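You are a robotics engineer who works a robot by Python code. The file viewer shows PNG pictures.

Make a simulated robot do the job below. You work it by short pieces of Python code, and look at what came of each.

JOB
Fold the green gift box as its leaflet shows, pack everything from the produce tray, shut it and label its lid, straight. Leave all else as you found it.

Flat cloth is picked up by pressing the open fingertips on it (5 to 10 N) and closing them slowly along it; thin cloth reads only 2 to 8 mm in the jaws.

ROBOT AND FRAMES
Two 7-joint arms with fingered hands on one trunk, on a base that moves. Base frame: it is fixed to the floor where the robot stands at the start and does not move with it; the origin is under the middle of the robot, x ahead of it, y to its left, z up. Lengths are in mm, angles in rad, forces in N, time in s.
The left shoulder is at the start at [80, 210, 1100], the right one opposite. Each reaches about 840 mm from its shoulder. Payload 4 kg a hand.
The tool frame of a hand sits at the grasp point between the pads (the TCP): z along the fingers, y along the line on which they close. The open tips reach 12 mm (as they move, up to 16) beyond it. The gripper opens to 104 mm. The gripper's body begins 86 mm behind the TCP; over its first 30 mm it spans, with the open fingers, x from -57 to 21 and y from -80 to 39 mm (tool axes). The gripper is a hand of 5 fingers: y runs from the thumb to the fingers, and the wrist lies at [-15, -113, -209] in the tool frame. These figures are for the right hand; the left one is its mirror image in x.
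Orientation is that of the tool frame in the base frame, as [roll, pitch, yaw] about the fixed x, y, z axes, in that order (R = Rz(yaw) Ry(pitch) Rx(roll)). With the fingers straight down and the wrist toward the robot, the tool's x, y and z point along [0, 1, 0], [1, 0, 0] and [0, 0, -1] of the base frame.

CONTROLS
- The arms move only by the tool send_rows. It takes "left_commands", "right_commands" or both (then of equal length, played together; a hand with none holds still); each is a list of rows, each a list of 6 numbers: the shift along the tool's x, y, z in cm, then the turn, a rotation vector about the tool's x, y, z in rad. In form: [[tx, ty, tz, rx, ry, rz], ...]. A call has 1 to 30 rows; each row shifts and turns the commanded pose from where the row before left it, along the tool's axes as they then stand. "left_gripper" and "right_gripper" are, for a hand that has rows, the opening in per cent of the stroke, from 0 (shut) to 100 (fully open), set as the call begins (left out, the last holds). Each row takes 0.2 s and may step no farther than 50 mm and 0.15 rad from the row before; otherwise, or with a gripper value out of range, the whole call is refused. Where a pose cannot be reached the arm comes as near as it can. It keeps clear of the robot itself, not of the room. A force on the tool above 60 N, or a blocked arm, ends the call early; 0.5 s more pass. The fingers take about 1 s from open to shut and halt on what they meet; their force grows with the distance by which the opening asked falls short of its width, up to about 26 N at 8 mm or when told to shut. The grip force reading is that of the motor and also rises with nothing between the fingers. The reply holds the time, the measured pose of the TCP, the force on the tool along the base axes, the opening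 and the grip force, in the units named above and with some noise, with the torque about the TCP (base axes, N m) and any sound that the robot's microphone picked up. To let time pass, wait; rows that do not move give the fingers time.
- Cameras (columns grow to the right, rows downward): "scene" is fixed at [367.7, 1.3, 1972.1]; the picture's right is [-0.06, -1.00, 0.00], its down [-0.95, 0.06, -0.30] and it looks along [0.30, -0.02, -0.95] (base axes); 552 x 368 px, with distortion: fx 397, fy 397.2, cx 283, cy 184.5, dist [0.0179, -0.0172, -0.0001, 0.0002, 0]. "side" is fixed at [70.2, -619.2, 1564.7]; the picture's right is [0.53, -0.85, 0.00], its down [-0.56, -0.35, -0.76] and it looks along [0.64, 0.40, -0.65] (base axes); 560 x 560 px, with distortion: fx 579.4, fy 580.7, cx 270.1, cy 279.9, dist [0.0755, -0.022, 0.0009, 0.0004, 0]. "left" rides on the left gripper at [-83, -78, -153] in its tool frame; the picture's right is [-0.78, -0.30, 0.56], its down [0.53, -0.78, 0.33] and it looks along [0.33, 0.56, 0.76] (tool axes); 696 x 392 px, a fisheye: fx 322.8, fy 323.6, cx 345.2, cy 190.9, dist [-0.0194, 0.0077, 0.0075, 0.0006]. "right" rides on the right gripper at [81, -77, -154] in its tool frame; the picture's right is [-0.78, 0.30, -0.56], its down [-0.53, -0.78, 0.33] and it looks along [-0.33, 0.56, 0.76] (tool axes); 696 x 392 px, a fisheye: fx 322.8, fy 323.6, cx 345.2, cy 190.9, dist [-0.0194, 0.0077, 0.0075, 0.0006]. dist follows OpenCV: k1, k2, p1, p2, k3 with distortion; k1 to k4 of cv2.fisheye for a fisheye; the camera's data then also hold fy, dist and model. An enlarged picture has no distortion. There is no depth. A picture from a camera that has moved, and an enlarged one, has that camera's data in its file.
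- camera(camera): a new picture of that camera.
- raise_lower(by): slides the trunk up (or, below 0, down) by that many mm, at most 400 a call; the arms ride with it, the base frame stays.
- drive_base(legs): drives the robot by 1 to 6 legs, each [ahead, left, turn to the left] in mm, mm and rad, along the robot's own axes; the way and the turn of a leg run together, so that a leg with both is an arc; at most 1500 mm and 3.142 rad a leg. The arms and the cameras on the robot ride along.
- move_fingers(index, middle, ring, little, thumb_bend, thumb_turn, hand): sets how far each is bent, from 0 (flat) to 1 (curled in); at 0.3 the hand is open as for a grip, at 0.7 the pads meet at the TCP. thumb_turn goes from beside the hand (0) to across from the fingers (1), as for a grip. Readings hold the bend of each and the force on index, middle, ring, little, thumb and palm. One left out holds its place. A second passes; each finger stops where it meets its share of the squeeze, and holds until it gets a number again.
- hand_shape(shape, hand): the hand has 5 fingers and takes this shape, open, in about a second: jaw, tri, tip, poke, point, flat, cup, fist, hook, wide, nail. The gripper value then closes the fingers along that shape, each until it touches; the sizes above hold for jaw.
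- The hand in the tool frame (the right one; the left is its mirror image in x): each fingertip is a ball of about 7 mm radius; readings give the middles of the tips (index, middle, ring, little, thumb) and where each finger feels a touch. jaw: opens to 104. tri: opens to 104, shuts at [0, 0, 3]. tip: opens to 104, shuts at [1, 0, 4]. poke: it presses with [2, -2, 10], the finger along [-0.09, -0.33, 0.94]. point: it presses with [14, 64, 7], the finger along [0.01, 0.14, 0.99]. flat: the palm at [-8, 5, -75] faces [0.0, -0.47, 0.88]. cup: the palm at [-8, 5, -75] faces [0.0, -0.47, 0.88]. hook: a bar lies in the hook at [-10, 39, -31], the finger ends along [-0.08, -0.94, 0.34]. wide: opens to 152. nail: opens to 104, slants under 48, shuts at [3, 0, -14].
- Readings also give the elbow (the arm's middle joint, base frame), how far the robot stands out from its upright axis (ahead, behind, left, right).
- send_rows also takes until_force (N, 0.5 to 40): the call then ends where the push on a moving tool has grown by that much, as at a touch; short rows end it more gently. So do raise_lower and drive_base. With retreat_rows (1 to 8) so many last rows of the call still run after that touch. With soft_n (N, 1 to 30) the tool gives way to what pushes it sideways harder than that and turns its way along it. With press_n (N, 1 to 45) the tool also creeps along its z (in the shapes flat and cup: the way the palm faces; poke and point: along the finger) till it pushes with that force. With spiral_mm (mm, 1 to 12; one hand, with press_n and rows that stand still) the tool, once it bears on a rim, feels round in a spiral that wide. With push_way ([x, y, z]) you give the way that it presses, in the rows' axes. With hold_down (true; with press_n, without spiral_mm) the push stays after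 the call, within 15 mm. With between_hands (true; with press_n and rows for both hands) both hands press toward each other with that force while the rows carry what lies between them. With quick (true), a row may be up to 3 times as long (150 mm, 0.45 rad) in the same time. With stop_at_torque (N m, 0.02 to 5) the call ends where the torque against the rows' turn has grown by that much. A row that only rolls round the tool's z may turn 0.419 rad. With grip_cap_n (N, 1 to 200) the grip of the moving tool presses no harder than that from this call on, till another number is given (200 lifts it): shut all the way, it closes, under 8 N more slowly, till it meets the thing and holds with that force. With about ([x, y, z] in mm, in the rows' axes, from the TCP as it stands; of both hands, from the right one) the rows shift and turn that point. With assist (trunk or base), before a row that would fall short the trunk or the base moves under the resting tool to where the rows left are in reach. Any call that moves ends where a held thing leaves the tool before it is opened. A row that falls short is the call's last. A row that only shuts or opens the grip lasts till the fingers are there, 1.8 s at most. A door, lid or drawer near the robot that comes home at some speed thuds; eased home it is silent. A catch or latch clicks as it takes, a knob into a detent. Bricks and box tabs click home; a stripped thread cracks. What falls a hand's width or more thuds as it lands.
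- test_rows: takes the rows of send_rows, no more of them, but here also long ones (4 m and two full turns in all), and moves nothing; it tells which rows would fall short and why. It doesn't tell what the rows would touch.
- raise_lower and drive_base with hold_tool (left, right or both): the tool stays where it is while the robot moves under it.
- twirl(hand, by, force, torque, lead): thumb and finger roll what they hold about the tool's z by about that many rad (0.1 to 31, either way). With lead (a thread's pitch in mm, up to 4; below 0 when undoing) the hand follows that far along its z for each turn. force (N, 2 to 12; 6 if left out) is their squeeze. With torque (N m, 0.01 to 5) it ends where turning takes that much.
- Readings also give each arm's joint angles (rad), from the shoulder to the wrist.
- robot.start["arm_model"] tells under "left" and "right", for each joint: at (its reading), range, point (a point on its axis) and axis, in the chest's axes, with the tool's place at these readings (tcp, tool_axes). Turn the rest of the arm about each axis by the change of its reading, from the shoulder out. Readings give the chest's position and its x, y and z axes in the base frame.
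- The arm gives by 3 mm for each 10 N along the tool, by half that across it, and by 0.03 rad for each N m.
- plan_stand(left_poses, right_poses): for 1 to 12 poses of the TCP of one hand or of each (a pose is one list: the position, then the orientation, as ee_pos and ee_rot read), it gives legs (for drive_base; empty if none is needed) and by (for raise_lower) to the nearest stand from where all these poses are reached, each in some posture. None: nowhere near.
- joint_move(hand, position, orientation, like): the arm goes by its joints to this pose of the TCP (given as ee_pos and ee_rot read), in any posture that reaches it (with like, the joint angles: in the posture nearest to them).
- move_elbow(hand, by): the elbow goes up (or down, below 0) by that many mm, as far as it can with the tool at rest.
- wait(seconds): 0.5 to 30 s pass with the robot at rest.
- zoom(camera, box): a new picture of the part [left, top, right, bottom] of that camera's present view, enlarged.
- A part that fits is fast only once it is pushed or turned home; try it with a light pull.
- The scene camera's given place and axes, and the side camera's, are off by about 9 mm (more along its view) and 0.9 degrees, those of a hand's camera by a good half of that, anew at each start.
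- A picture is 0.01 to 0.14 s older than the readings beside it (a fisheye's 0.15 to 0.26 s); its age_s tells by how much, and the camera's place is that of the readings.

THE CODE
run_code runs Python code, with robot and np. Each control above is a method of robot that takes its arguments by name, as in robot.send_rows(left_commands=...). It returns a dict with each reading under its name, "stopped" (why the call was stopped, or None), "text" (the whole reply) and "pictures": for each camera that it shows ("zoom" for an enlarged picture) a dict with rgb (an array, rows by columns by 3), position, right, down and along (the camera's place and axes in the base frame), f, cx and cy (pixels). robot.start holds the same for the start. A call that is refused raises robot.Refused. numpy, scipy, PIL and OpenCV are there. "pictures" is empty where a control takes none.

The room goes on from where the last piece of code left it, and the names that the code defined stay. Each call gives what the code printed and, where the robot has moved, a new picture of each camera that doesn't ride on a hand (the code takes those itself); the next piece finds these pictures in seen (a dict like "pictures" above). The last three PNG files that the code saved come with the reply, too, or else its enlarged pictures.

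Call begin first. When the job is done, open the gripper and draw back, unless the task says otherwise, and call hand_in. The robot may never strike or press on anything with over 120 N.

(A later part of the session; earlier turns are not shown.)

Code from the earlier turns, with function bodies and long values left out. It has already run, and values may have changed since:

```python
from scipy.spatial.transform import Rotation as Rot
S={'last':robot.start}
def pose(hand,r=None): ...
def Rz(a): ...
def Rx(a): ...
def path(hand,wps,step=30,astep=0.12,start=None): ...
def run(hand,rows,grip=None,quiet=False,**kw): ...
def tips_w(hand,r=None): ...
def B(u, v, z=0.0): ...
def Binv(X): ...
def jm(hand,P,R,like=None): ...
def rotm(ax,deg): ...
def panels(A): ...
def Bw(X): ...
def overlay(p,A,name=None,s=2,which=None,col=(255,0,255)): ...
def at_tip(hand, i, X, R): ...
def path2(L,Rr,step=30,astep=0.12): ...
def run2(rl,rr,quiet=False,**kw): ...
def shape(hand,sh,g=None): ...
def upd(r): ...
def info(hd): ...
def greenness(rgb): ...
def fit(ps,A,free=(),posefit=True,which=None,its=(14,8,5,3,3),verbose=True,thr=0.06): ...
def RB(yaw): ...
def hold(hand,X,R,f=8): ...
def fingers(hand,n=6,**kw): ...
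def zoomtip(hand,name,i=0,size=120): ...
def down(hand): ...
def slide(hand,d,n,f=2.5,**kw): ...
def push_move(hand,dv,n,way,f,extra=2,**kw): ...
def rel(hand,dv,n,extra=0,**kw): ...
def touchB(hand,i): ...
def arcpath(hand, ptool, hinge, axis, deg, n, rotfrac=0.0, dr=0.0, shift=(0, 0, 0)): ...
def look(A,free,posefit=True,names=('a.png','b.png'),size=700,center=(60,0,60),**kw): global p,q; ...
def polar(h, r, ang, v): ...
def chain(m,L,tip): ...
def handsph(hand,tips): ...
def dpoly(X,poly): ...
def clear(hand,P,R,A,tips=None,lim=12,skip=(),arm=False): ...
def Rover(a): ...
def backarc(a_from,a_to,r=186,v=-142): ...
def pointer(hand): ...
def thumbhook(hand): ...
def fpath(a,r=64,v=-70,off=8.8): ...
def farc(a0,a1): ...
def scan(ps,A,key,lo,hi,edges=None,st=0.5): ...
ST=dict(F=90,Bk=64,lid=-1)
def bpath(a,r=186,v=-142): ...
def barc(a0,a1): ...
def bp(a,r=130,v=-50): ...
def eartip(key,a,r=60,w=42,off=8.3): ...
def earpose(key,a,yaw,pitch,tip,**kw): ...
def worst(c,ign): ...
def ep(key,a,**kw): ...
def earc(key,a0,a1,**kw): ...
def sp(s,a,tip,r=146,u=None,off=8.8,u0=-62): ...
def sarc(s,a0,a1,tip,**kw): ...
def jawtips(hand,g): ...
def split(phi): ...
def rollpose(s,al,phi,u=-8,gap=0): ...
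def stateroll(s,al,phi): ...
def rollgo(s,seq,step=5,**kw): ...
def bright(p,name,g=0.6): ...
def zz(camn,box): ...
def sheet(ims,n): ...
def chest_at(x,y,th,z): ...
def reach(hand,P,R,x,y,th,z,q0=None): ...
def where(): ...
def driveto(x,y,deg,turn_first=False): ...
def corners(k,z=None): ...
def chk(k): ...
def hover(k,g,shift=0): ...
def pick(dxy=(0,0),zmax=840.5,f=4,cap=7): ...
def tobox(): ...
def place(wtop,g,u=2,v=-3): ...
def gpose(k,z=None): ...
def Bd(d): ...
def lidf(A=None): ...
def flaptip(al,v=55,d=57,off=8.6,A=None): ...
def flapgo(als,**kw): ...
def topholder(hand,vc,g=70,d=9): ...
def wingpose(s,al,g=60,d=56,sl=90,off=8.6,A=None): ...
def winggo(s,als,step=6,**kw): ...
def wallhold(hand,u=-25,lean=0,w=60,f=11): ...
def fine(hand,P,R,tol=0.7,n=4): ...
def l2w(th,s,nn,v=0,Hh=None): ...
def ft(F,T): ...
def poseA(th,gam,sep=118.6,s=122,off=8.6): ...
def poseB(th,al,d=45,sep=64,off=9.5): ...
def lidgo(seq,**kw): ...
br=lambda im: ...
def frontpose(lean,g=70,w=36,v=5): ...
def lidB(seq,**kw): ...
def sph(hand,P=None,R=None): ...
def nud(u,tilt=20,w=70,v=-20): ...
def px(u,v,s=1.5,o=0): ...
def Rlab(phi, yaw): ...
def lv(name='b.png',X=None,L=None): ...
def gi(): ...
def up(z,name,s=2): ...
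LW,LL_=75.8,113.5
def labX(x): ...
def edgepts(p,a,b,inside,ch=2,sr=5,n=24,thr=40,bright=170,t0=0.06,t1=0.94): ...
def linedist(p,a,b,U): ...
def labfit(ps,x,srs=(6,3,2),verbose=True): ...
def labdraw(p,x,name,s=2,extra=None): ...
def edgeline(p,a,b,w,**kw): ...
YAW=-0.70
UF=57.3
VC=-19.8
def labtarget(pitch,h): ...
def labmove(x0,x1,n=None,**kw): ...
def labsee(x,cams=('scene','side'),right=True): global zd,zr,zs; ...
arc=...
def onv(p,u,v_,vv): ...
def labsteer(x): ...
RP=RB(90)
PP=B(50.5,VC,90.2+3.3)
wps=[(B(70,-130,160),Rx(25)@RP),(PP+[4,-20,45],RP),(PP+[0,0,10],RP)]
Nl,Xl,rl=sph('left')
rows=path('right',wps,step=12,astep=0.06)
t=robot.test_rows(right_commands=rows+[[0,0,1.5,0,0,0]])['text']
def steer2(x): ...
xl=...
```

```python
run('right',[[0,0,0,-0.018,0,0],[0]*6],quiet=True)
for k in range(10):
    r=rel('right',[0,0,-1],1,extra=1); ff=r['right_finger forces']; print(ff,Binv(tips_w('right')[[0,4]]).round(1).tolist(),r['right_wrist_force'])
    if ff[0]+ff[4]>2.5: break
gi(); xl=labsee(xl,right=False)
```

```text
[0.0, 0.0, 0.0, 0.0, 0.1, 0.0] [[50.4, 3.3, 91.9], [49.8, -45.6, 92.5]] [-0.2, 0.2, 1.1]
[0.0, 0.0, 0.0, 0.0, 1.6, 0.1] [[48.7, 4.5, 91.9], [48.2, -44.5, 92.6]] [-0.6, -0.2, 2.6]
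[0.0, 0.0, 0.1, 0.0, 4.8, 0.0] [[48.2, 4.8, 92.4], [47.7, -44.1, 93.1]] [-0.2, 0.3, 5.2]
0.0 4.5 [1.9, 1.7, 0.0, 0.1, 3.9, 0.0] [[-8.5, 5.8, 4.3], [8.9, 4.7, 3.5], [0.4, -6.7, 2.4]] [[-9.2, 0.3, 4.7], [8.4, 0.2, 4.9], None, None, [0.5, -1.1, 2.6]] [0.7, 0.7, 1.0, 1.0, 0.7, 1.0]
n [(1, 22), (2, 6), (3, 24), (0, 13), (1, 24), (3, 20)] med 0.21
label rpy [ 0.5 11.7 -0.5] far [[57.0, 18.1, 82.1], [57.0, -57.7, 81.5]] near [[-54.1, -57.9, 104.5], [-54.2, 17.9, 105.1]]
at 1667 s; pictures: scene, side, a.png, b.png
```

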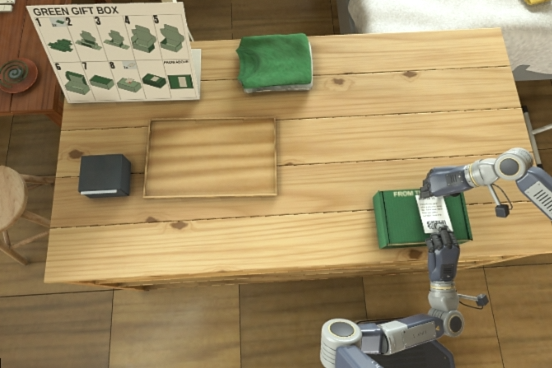

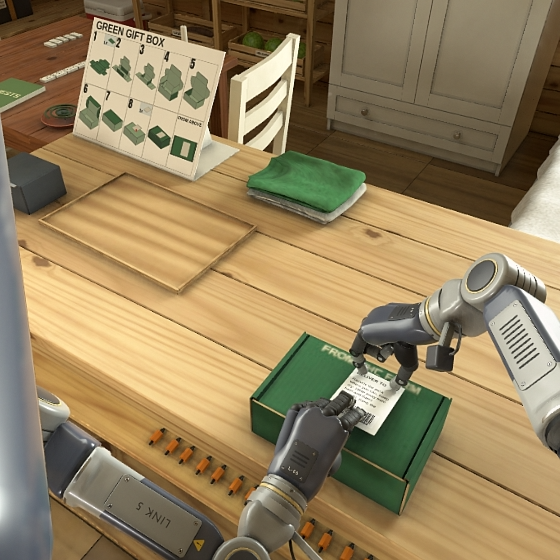

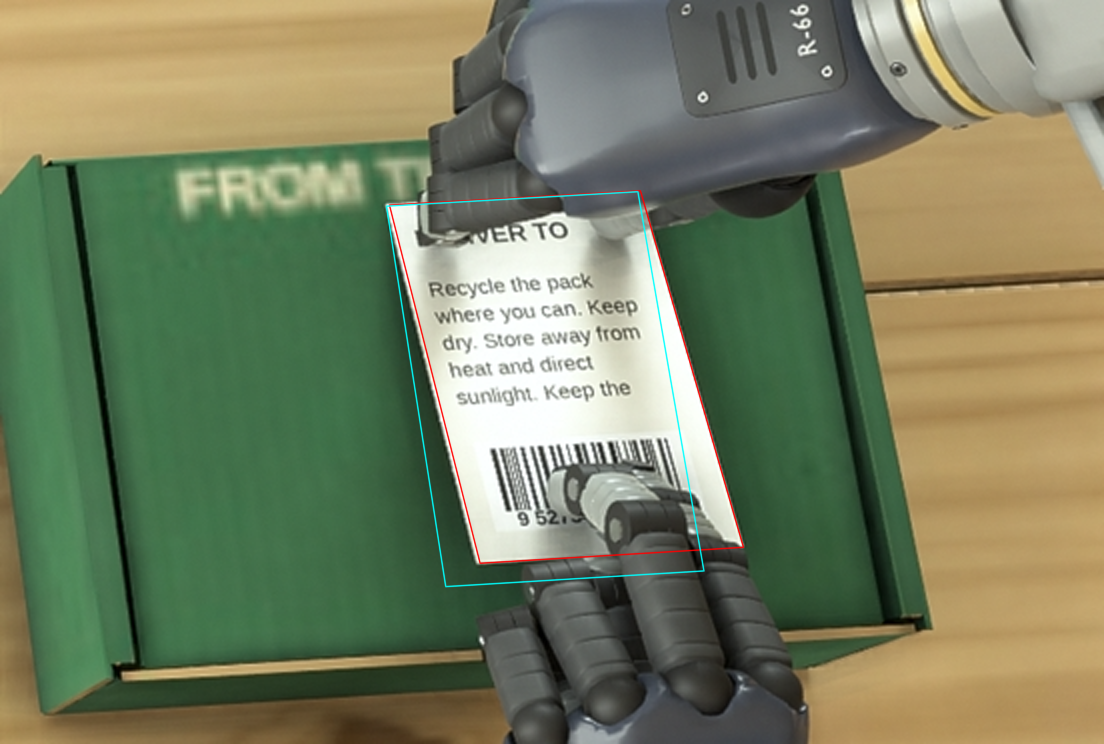

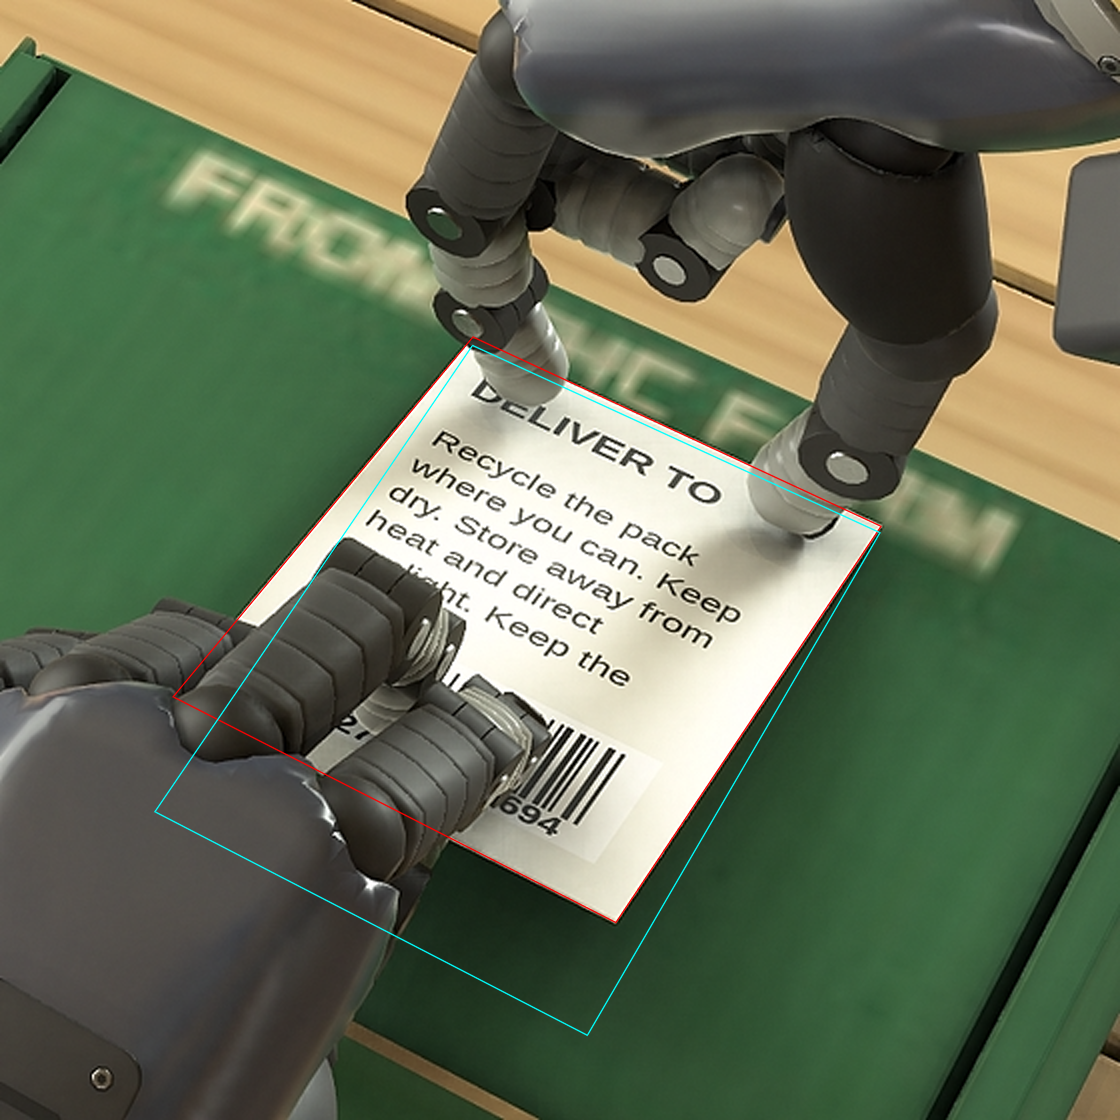

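```python
for k in range(8):
    r=run('right',[[0,0,0,0.012,0,0],[0]*6],about=[0,-26,11],quiet=True); ff=r['right_finger forces']; print(ff,r['right_wrist_force'],r.get('right_touch'))
    if ff[0]>0.7*ff[4] and ff[0]>1: break
gi(); xl=labsee(xl,right=False)
```

```text
[1.6, 0.0, 0.0, 0.0, 1.5, 0.0] [0.2, 0.2, 3.0] [[4.0, 26.4, 12.2], None, None, None, [3.1, -27.9, 12.8]]
0.0 4.7 [2.0, 1.6, 0.0, 0.0, 3.8, 0.0] [[-8.5, 5.8, 4.3], [8.9, 4.7, 3.5], [0.4, -6.7, 2.4]] [[-8.7, 0.3, 5.1], [8.8, 0.0, 4.9], None, None, [-0.6, -0.9, 1.4]] [0.7, 0.7, 1.0, 1.0, 0.7, 1.0]
n [(1, 22), (2, 5), (3, 24), (0, 13), (1, 24), (3, 20)] med 0.2
label rpy [ 0.5 11.8 -0.7] far [[57.0, 17.9, 82.1], [56.8, -57.9, 81.6]] near [[-54.3, -57.9, 104.7], [-54.1, 17.9, 105.3]]
at 1668 s; pictures: scene, side, a.png, b.png
```

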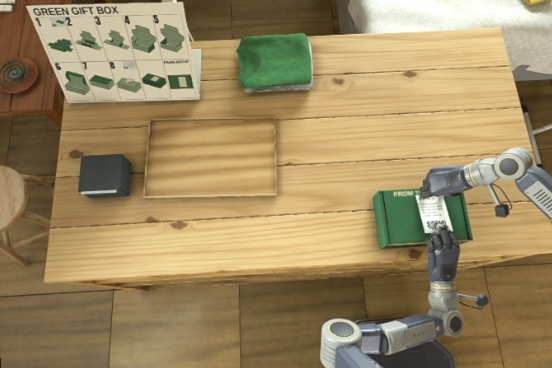

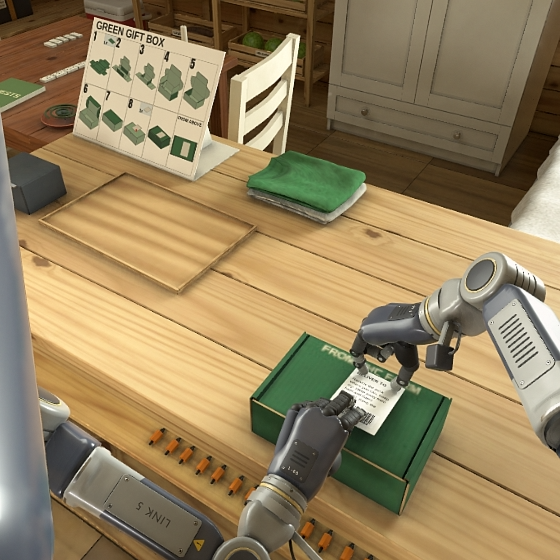

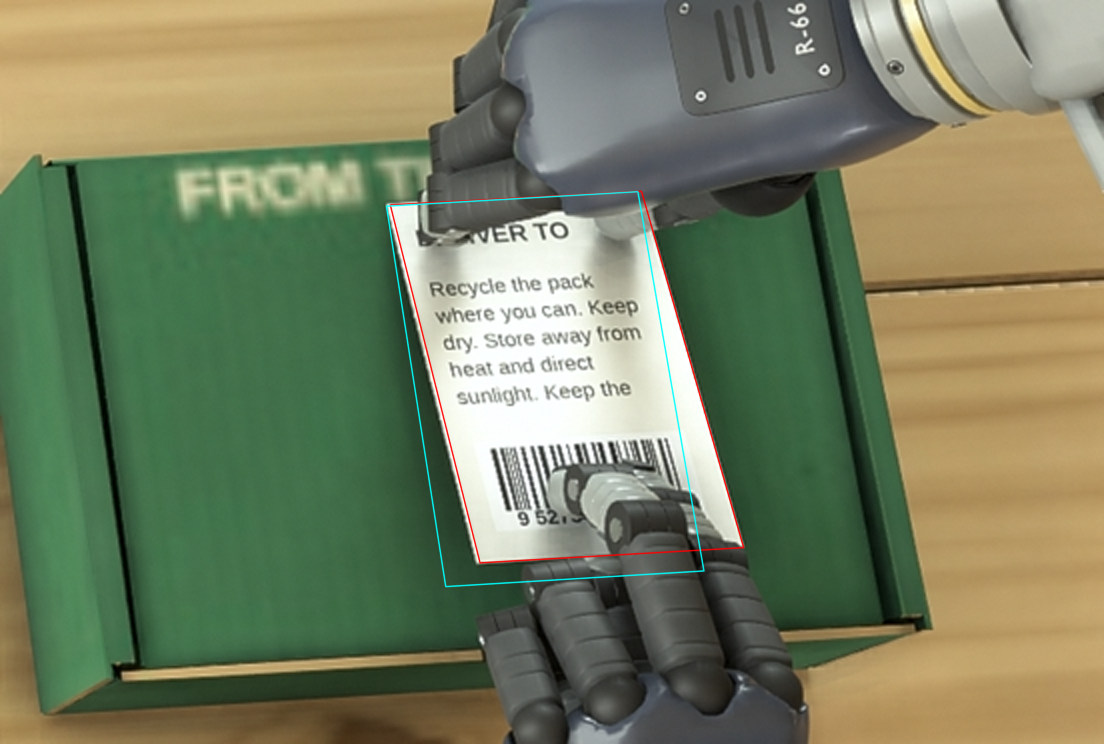

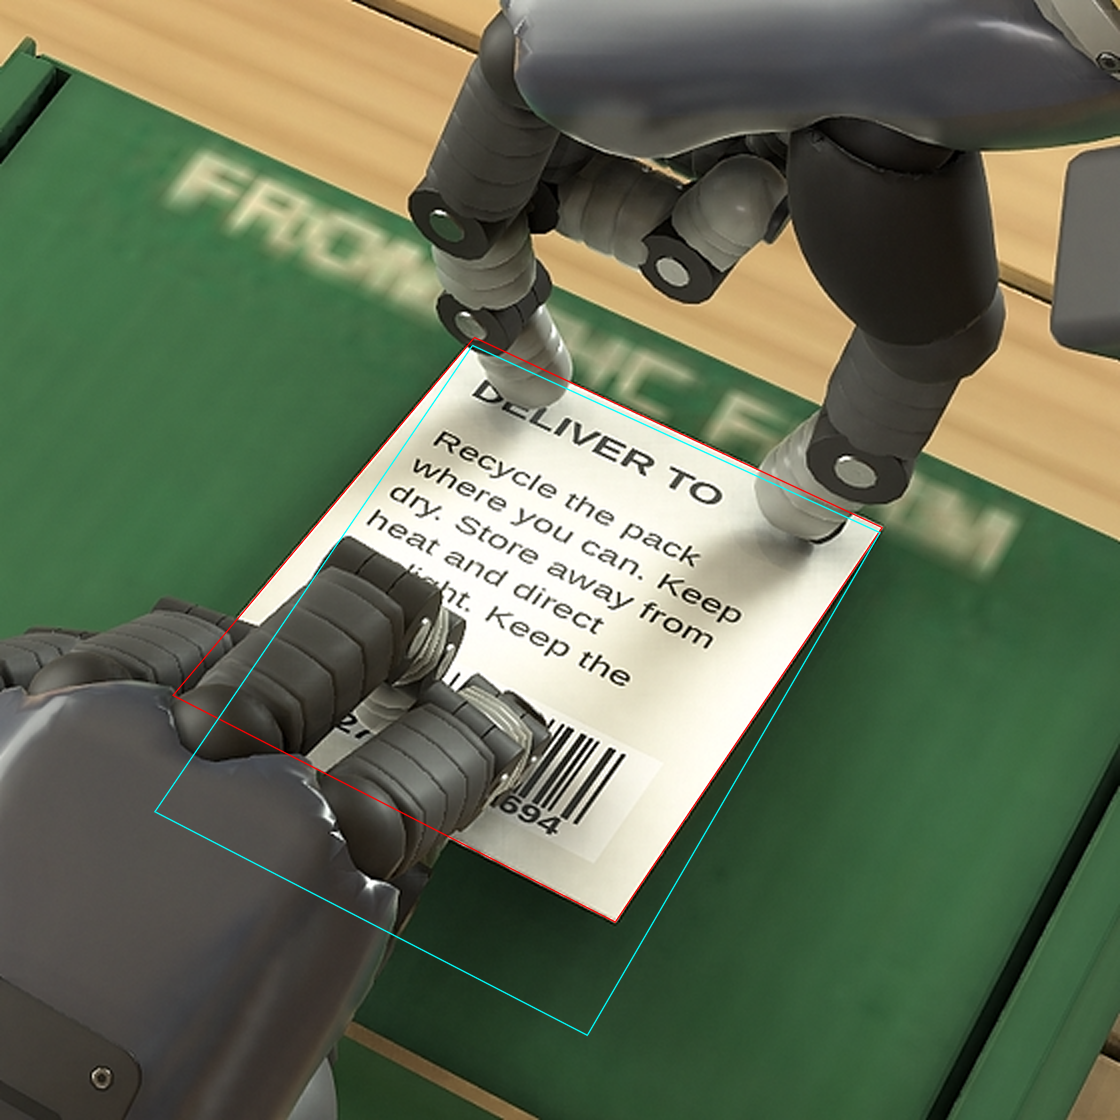

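```python
r=run('right',[[0]*6]*4,press_n=4,hold_down=True,quiet=True); print(r['stopped'],r['right_finger forces'],r['right_wrist_force'])
xl=labsee(xl,right=False)
r=run('left',[[0]*6]*6,grip=7,quiet=True); print(r['stopped']); gi(); print(r['right_finger forces'],r['left_wrist_force'])
xl=labsee(xl,right=True)
```

```text
None [1.5, 0.1, 0.0, 0.1, 2.3, 0.0] [0.8, -0.5, 3.8]
n [(1, 22), (2, 6), (3, 24), (0, 13), (1, 24), (3, 20)] med 0.19
label rpy [ 0.4 11.8 -0.5] far [[56.8, 18.0, 82.1], [56.9, -57.8, 81.5]] near [[-54.2, -58.1, 104.7], [-54.3, 17.7, 105.3]]
None
6.2 0.1 [0.1, 0.1, 0.0, 0.0, 0.6, 0.0] [[-8.9, 10.3, 4.6], [8.5, 9.7, 4.2], [0.1, -11.4, 2.7]] [None, None, None, None, [-0.5, -4.2, 0.7]] [0.67, 0.68, 1.0, 1.0, 0.67, 1.0]
[2.5, 0.1, 0.0, 0.0, 2.1, 0.0] [0.1, 0.2, -0.2]
n [(1, 21), (2, 10), (3, 24), (0, 13), (1, 24), (2, 5), (3, 19)] med 0.24
label rpy [ 0.4 10.3 -0.5] far [[56.7, 18.1, 82.1], [56.8, -57.7, 81.5]] near [[-54.9, -58.0, 101.7], [-55.0, 17.8, 102.3]]
at 1672 s; pictures: scene, side, a.png, b.png, c.png
```

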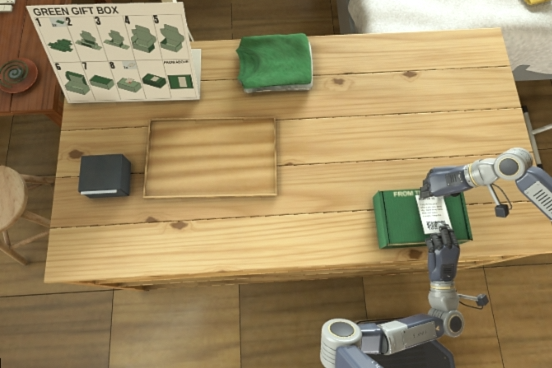

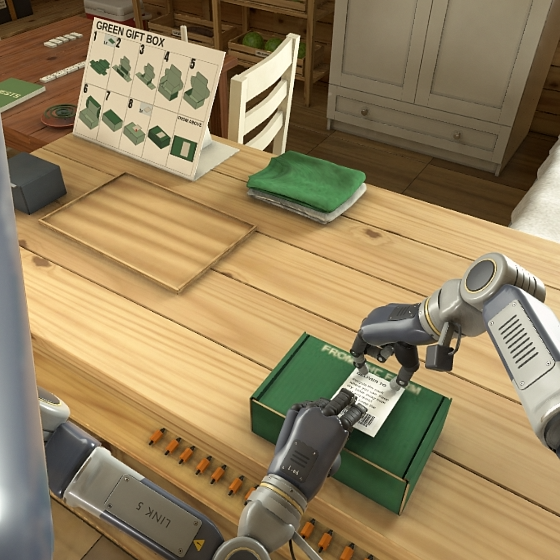

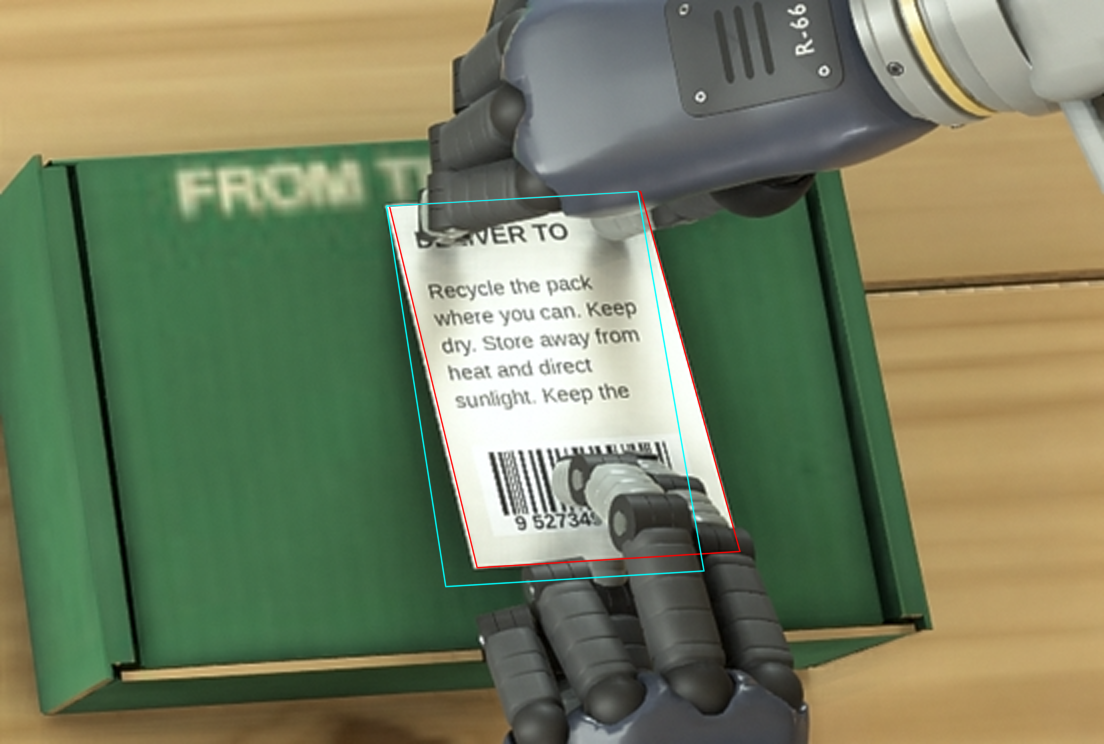

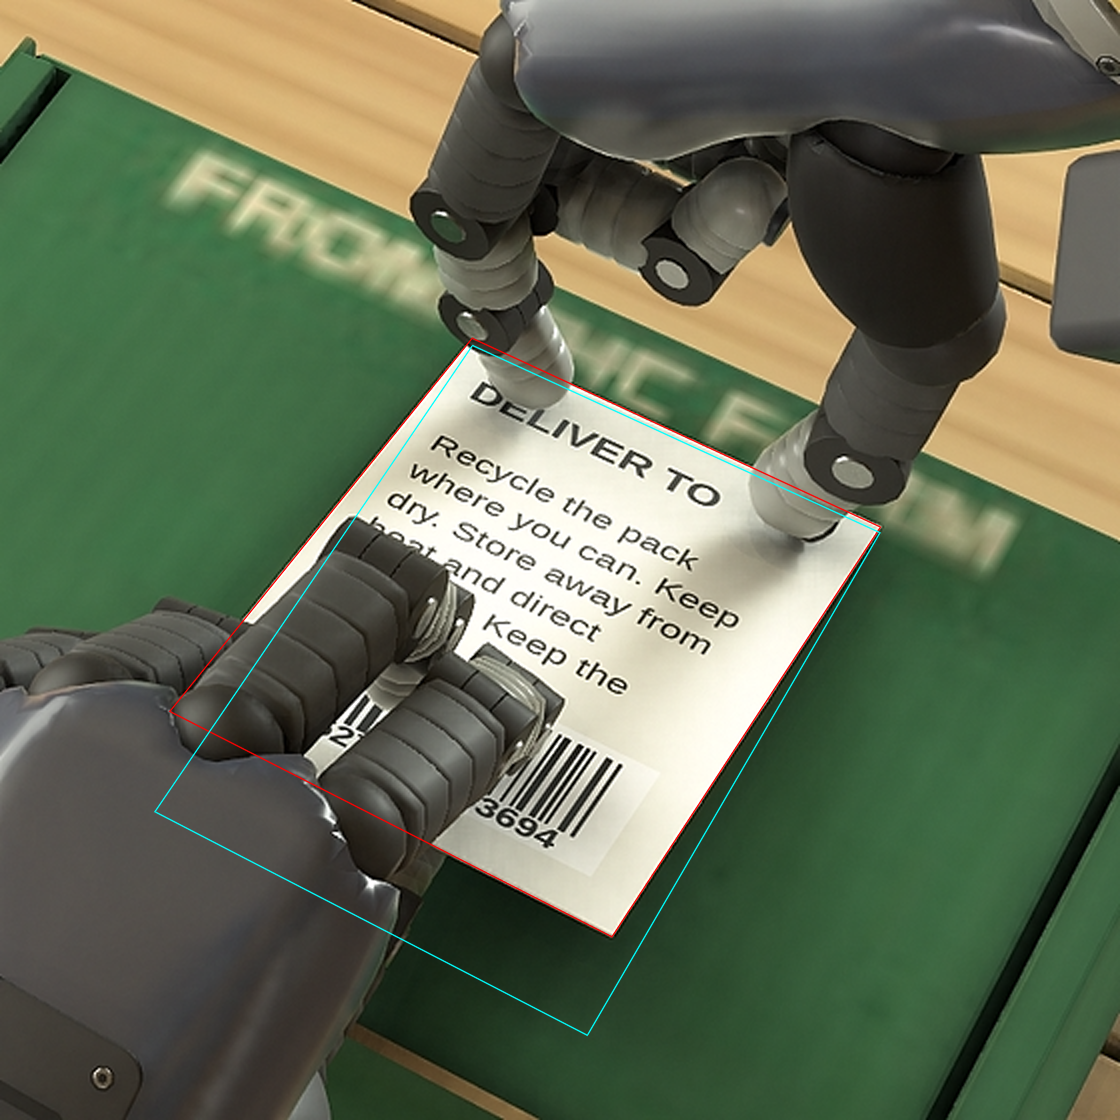

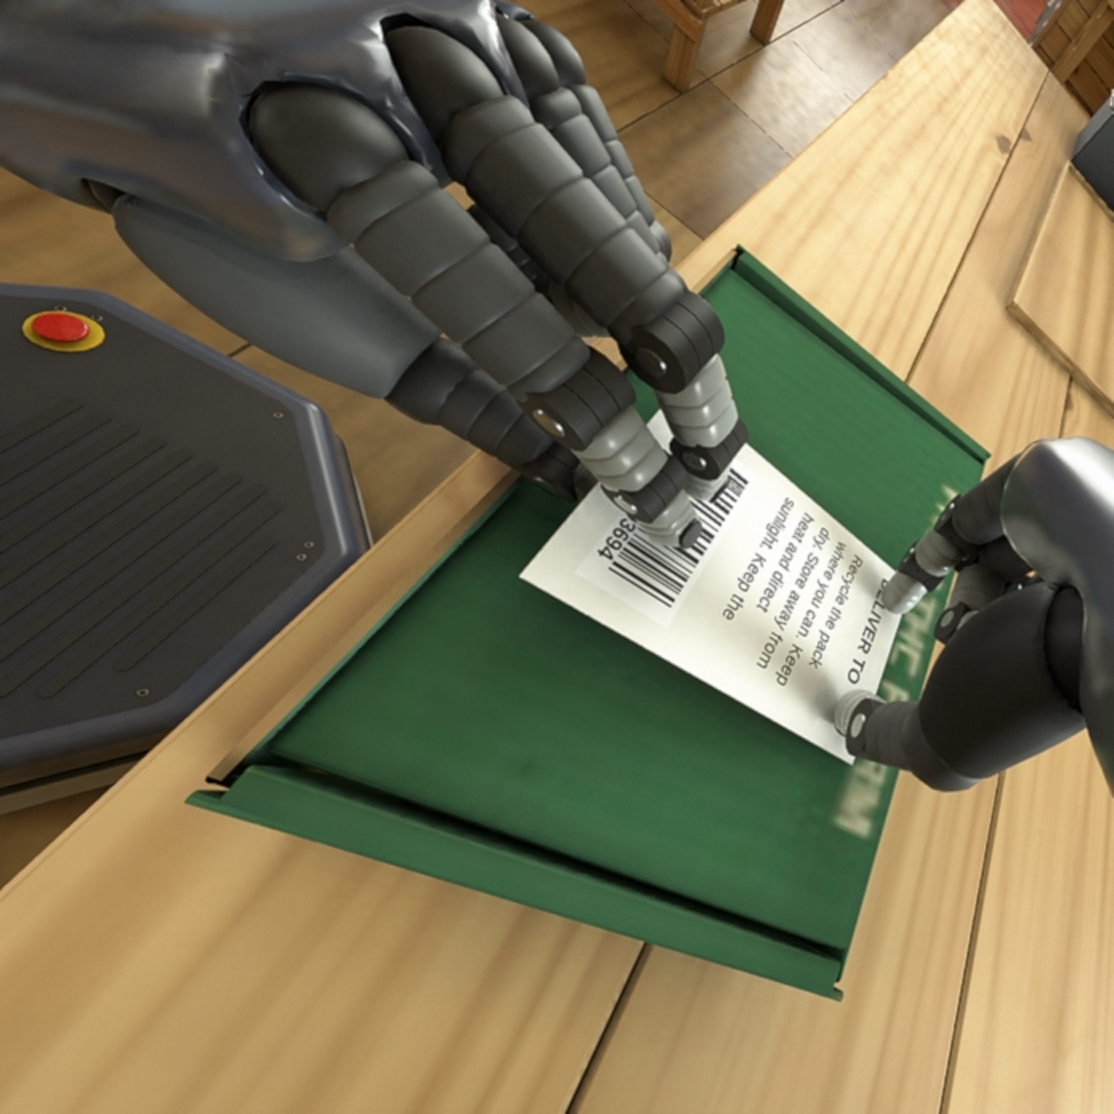

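```python
for k in range(4):
    r=rel('left',Bd([-3.2,0,0.2]),3,extra=1); print(Binv(tips_w('left')[4]).round(1),r['left_finger forces'],r.get('left_touch'),r['right_finger forces'],r['stopped'])
    if r['left_finger forces'][4]>2.5: break
xl=labsee(xl,right=True)
```

```text
[-45.8 -20.8  92.8] [0.0, 0.0, 0.0, 0.0, 0.4, 0.1] [None, None, None, None, [0.9, -3.7, 1.5]] [0.7, 0.0, 0.0, 0.1, 2.3, 0.0] None
[-49.4 -19.2  93.2] [0.0, 0.0, 0.1, 0.1, 0.4, 0.0] [None, None, None, None, [1.0, -3.4, 1.6]] [2.1, 0.0, 0.1, 0.1, 0.9, 0.0] None
[-53.  -19.3  91.7] [0.1, 0.0, 0.0, 0.0, 0.5, 0.1] [None, None, None, None, [0.7, -4.5, 1.0]] [2.4, 0.1, 0.0, 0.1, 1.2, 0.1] None
[-56.4 -20.8  91.8] [0.0, 0.0, 0.1, 0.0, 0.4, 0.0] [None, None, None, None, [0.1, -5.3, 1.2]] [1.4, 0.1, 0.1, 0.1, 2.5, 0.1] None
n [(1, 22), (2, 10), (3, 24), (0, 14), (1, 24), (2, 5), (3, 22)] med 0.21
label rpy [ 0.5  9.6 -0.5] far [[56.2, 18.0, 82.2], [56.3, -57.8, 81.6]] near [[-55.6, -58.0, 100.4], [-55.7, 17.8, 101.1]]
at 1677 s; pictures: scene, side, a.png, b.png, c.png
```

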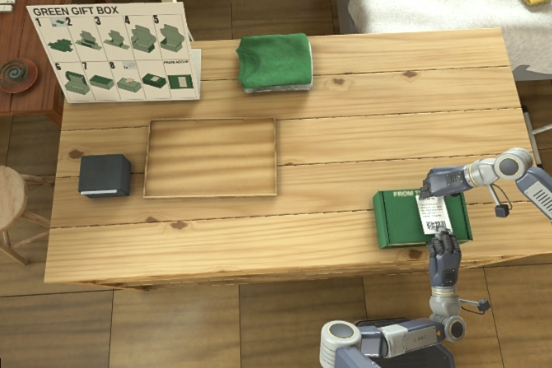

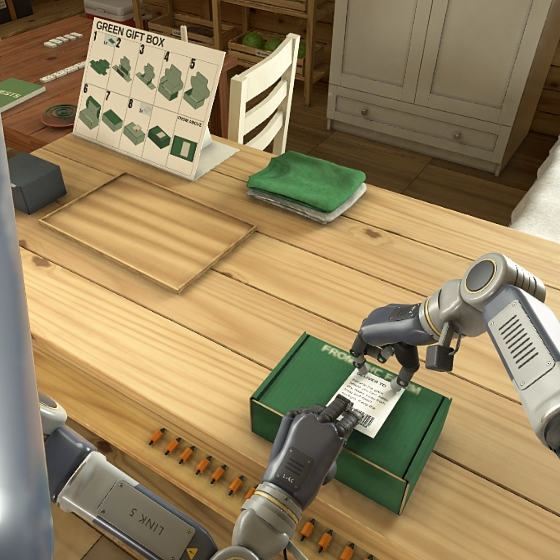

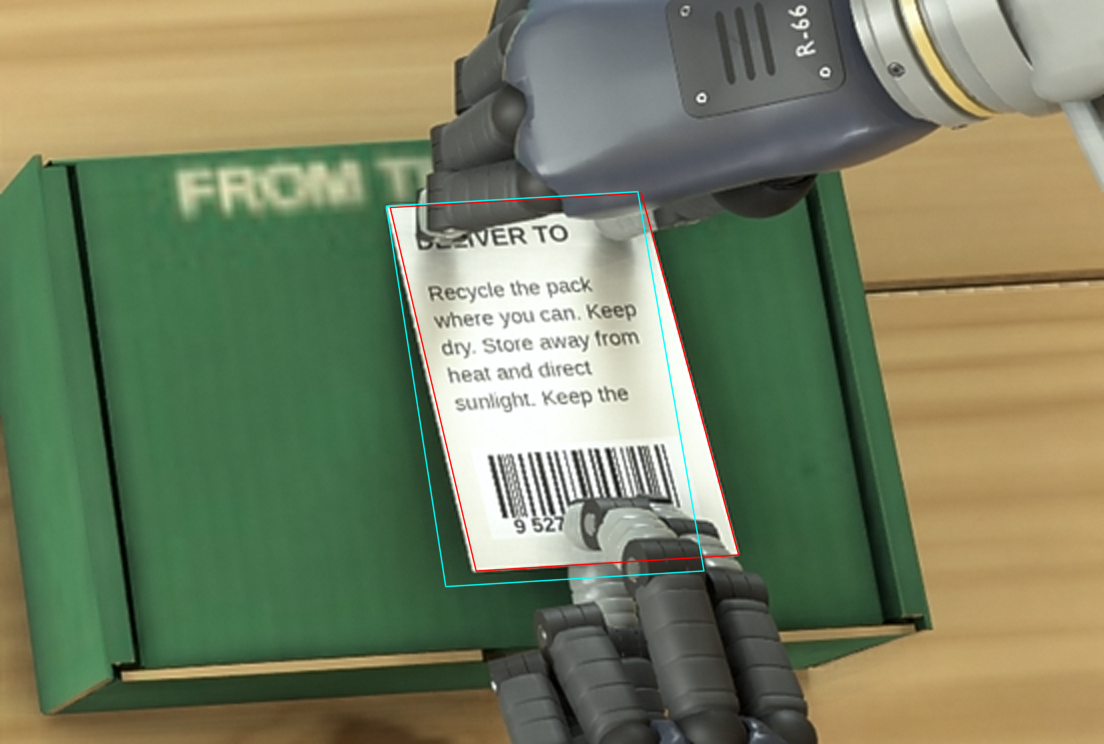

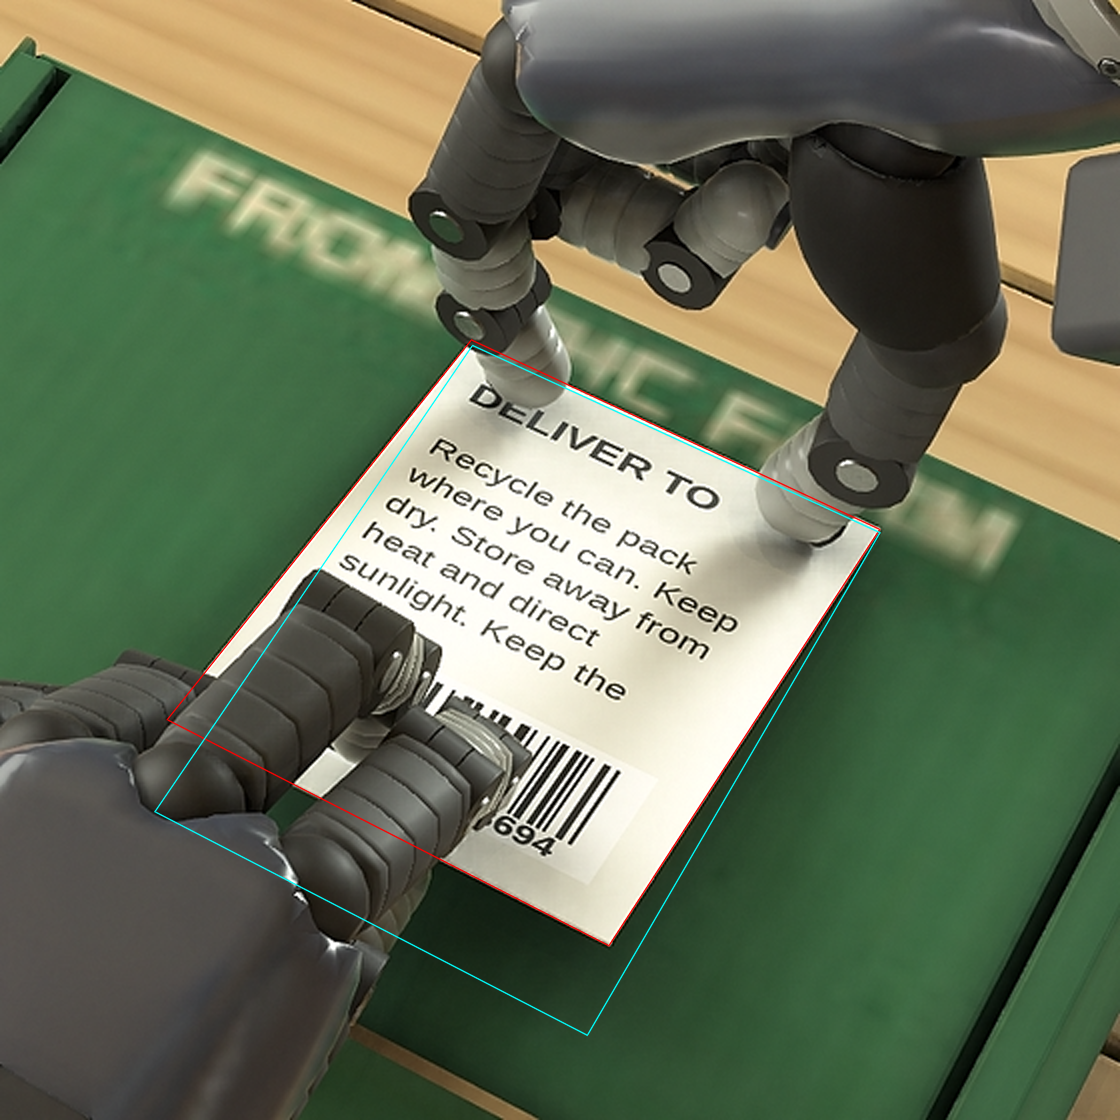

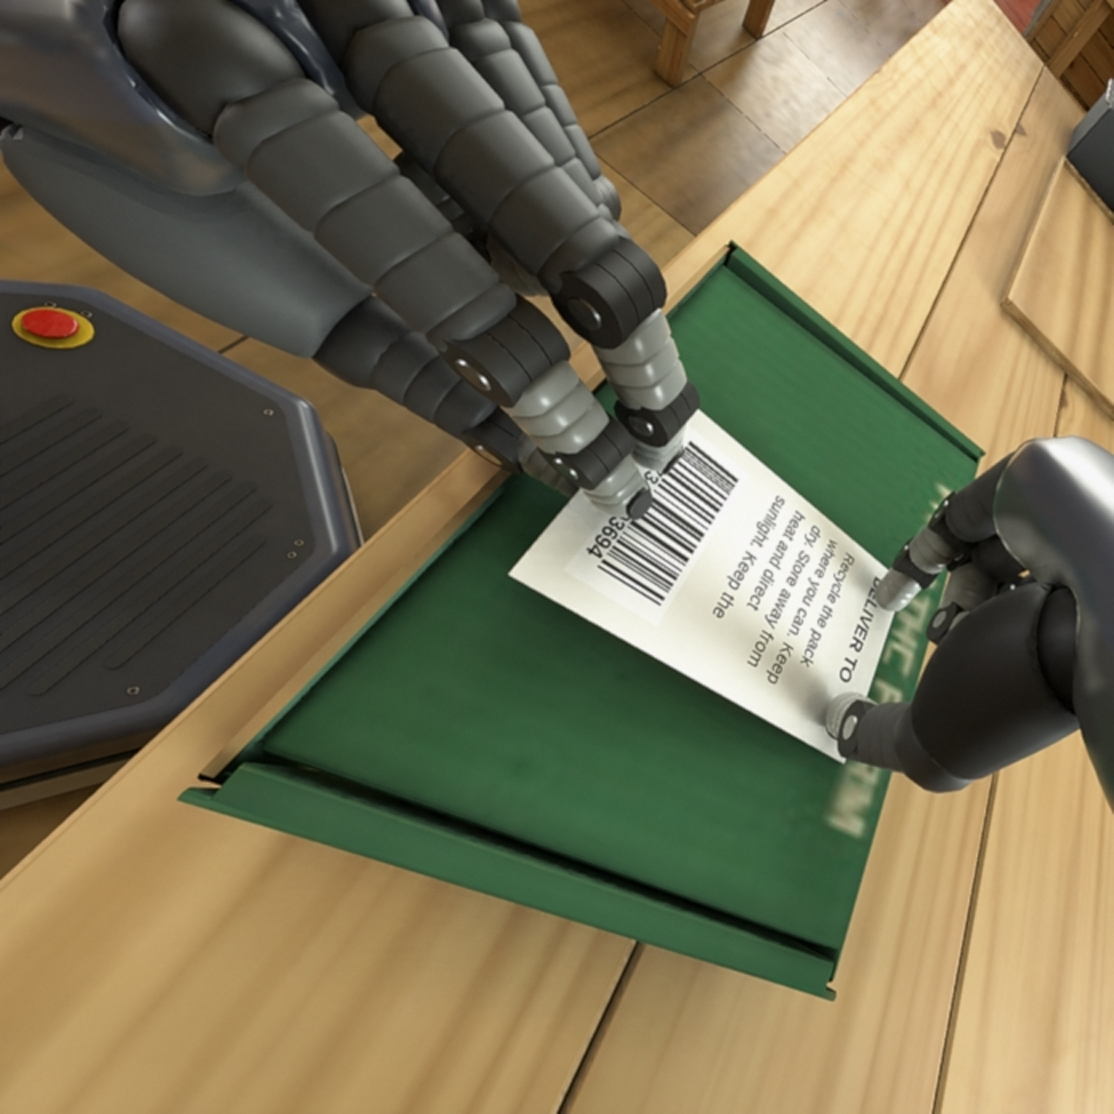

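```python
for k in range(7):
    r=rel('left',Bd([-2,0,0]),2,extra=2); print(Binv(tips_w('left')[4]).round(1),r['left_finger forces'],r.get('left_touch'),r['right_finger forces'],r['stopped'],[l for l in r['text'].split('\n') if 'ound' in l])
    if r['left_finger forces'][4]>2.5: break
xl=labsee(labtarget(-1,1.9),right=True)
```

```text
[-55.6 -19.4  92.9] [0.0, 0.1, 0.0, 0.0, 0.4, 0.1] [None, None, None, None, [1.2, -4.2, 1.5]] [1.4, 0.1, 0.1, 0.0, 2.1, 0.1] None []
[-61.  -20.7  91.6] [0.0, 0.0, 0.0, 0.0, 0.7, 0.0] [None, None, None, None, [0.8, -4.2, 3.9]] [2.1, 0.0, 0.0, 0.0, 1.5, 0.0] None []
[-61.8 -20.2  91.3] [0.0, 0.0, 0.0, 0.0, 0.9, 0.0] [None, None, None, None, [-0.3, -7.7, 9.4]] [2.8, 0.0, 0.1, 0.0, 0.1, 0.0] None []
[-63.1 -20.2  90.8] [0.1, 0.1, 0.0, 0.0, 0.0, 0.0] None [3.0, 0.0, 0.0, 0.0, 0.6, 0.0] None []
[-63.8 -20.9  91.6] [0.0, 0.0, 0.0, 0.0, 0.0, 0.0] None [3.4, 0.1, 0.0, 0.1, 0.2, 0.0] None []
[-67.6 -21.1  91.5] [0.0, 0.1, 0.1, 0.0, 0.0, 0.0] None [1.7, 0.0, 0.1, 0.0, 2.6, 0.0] None []
[-68.1 -19.5  91.8] [0.0, 0.0, 0.1, 0.0, 0.1, 0.1] None [0.1, 0.0, 0.0, 0.0, 4.4, 0.1] None []
n [(1, 22), (2, 11), (3, 24), (0, 12), (1, 21), (2, 12), (3, 15)] med 0.37
label rpy [-1.  -2.4  0.3] far [[57.6, 18.6, 81.0], [58.7, -57.2, 82.3]] near [[-54.7, -59.0, 77.7], [-55.8, 16.7, 76.3]]
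at 1686 s; pictures: scene, side, a.png, b.png, c.png
```

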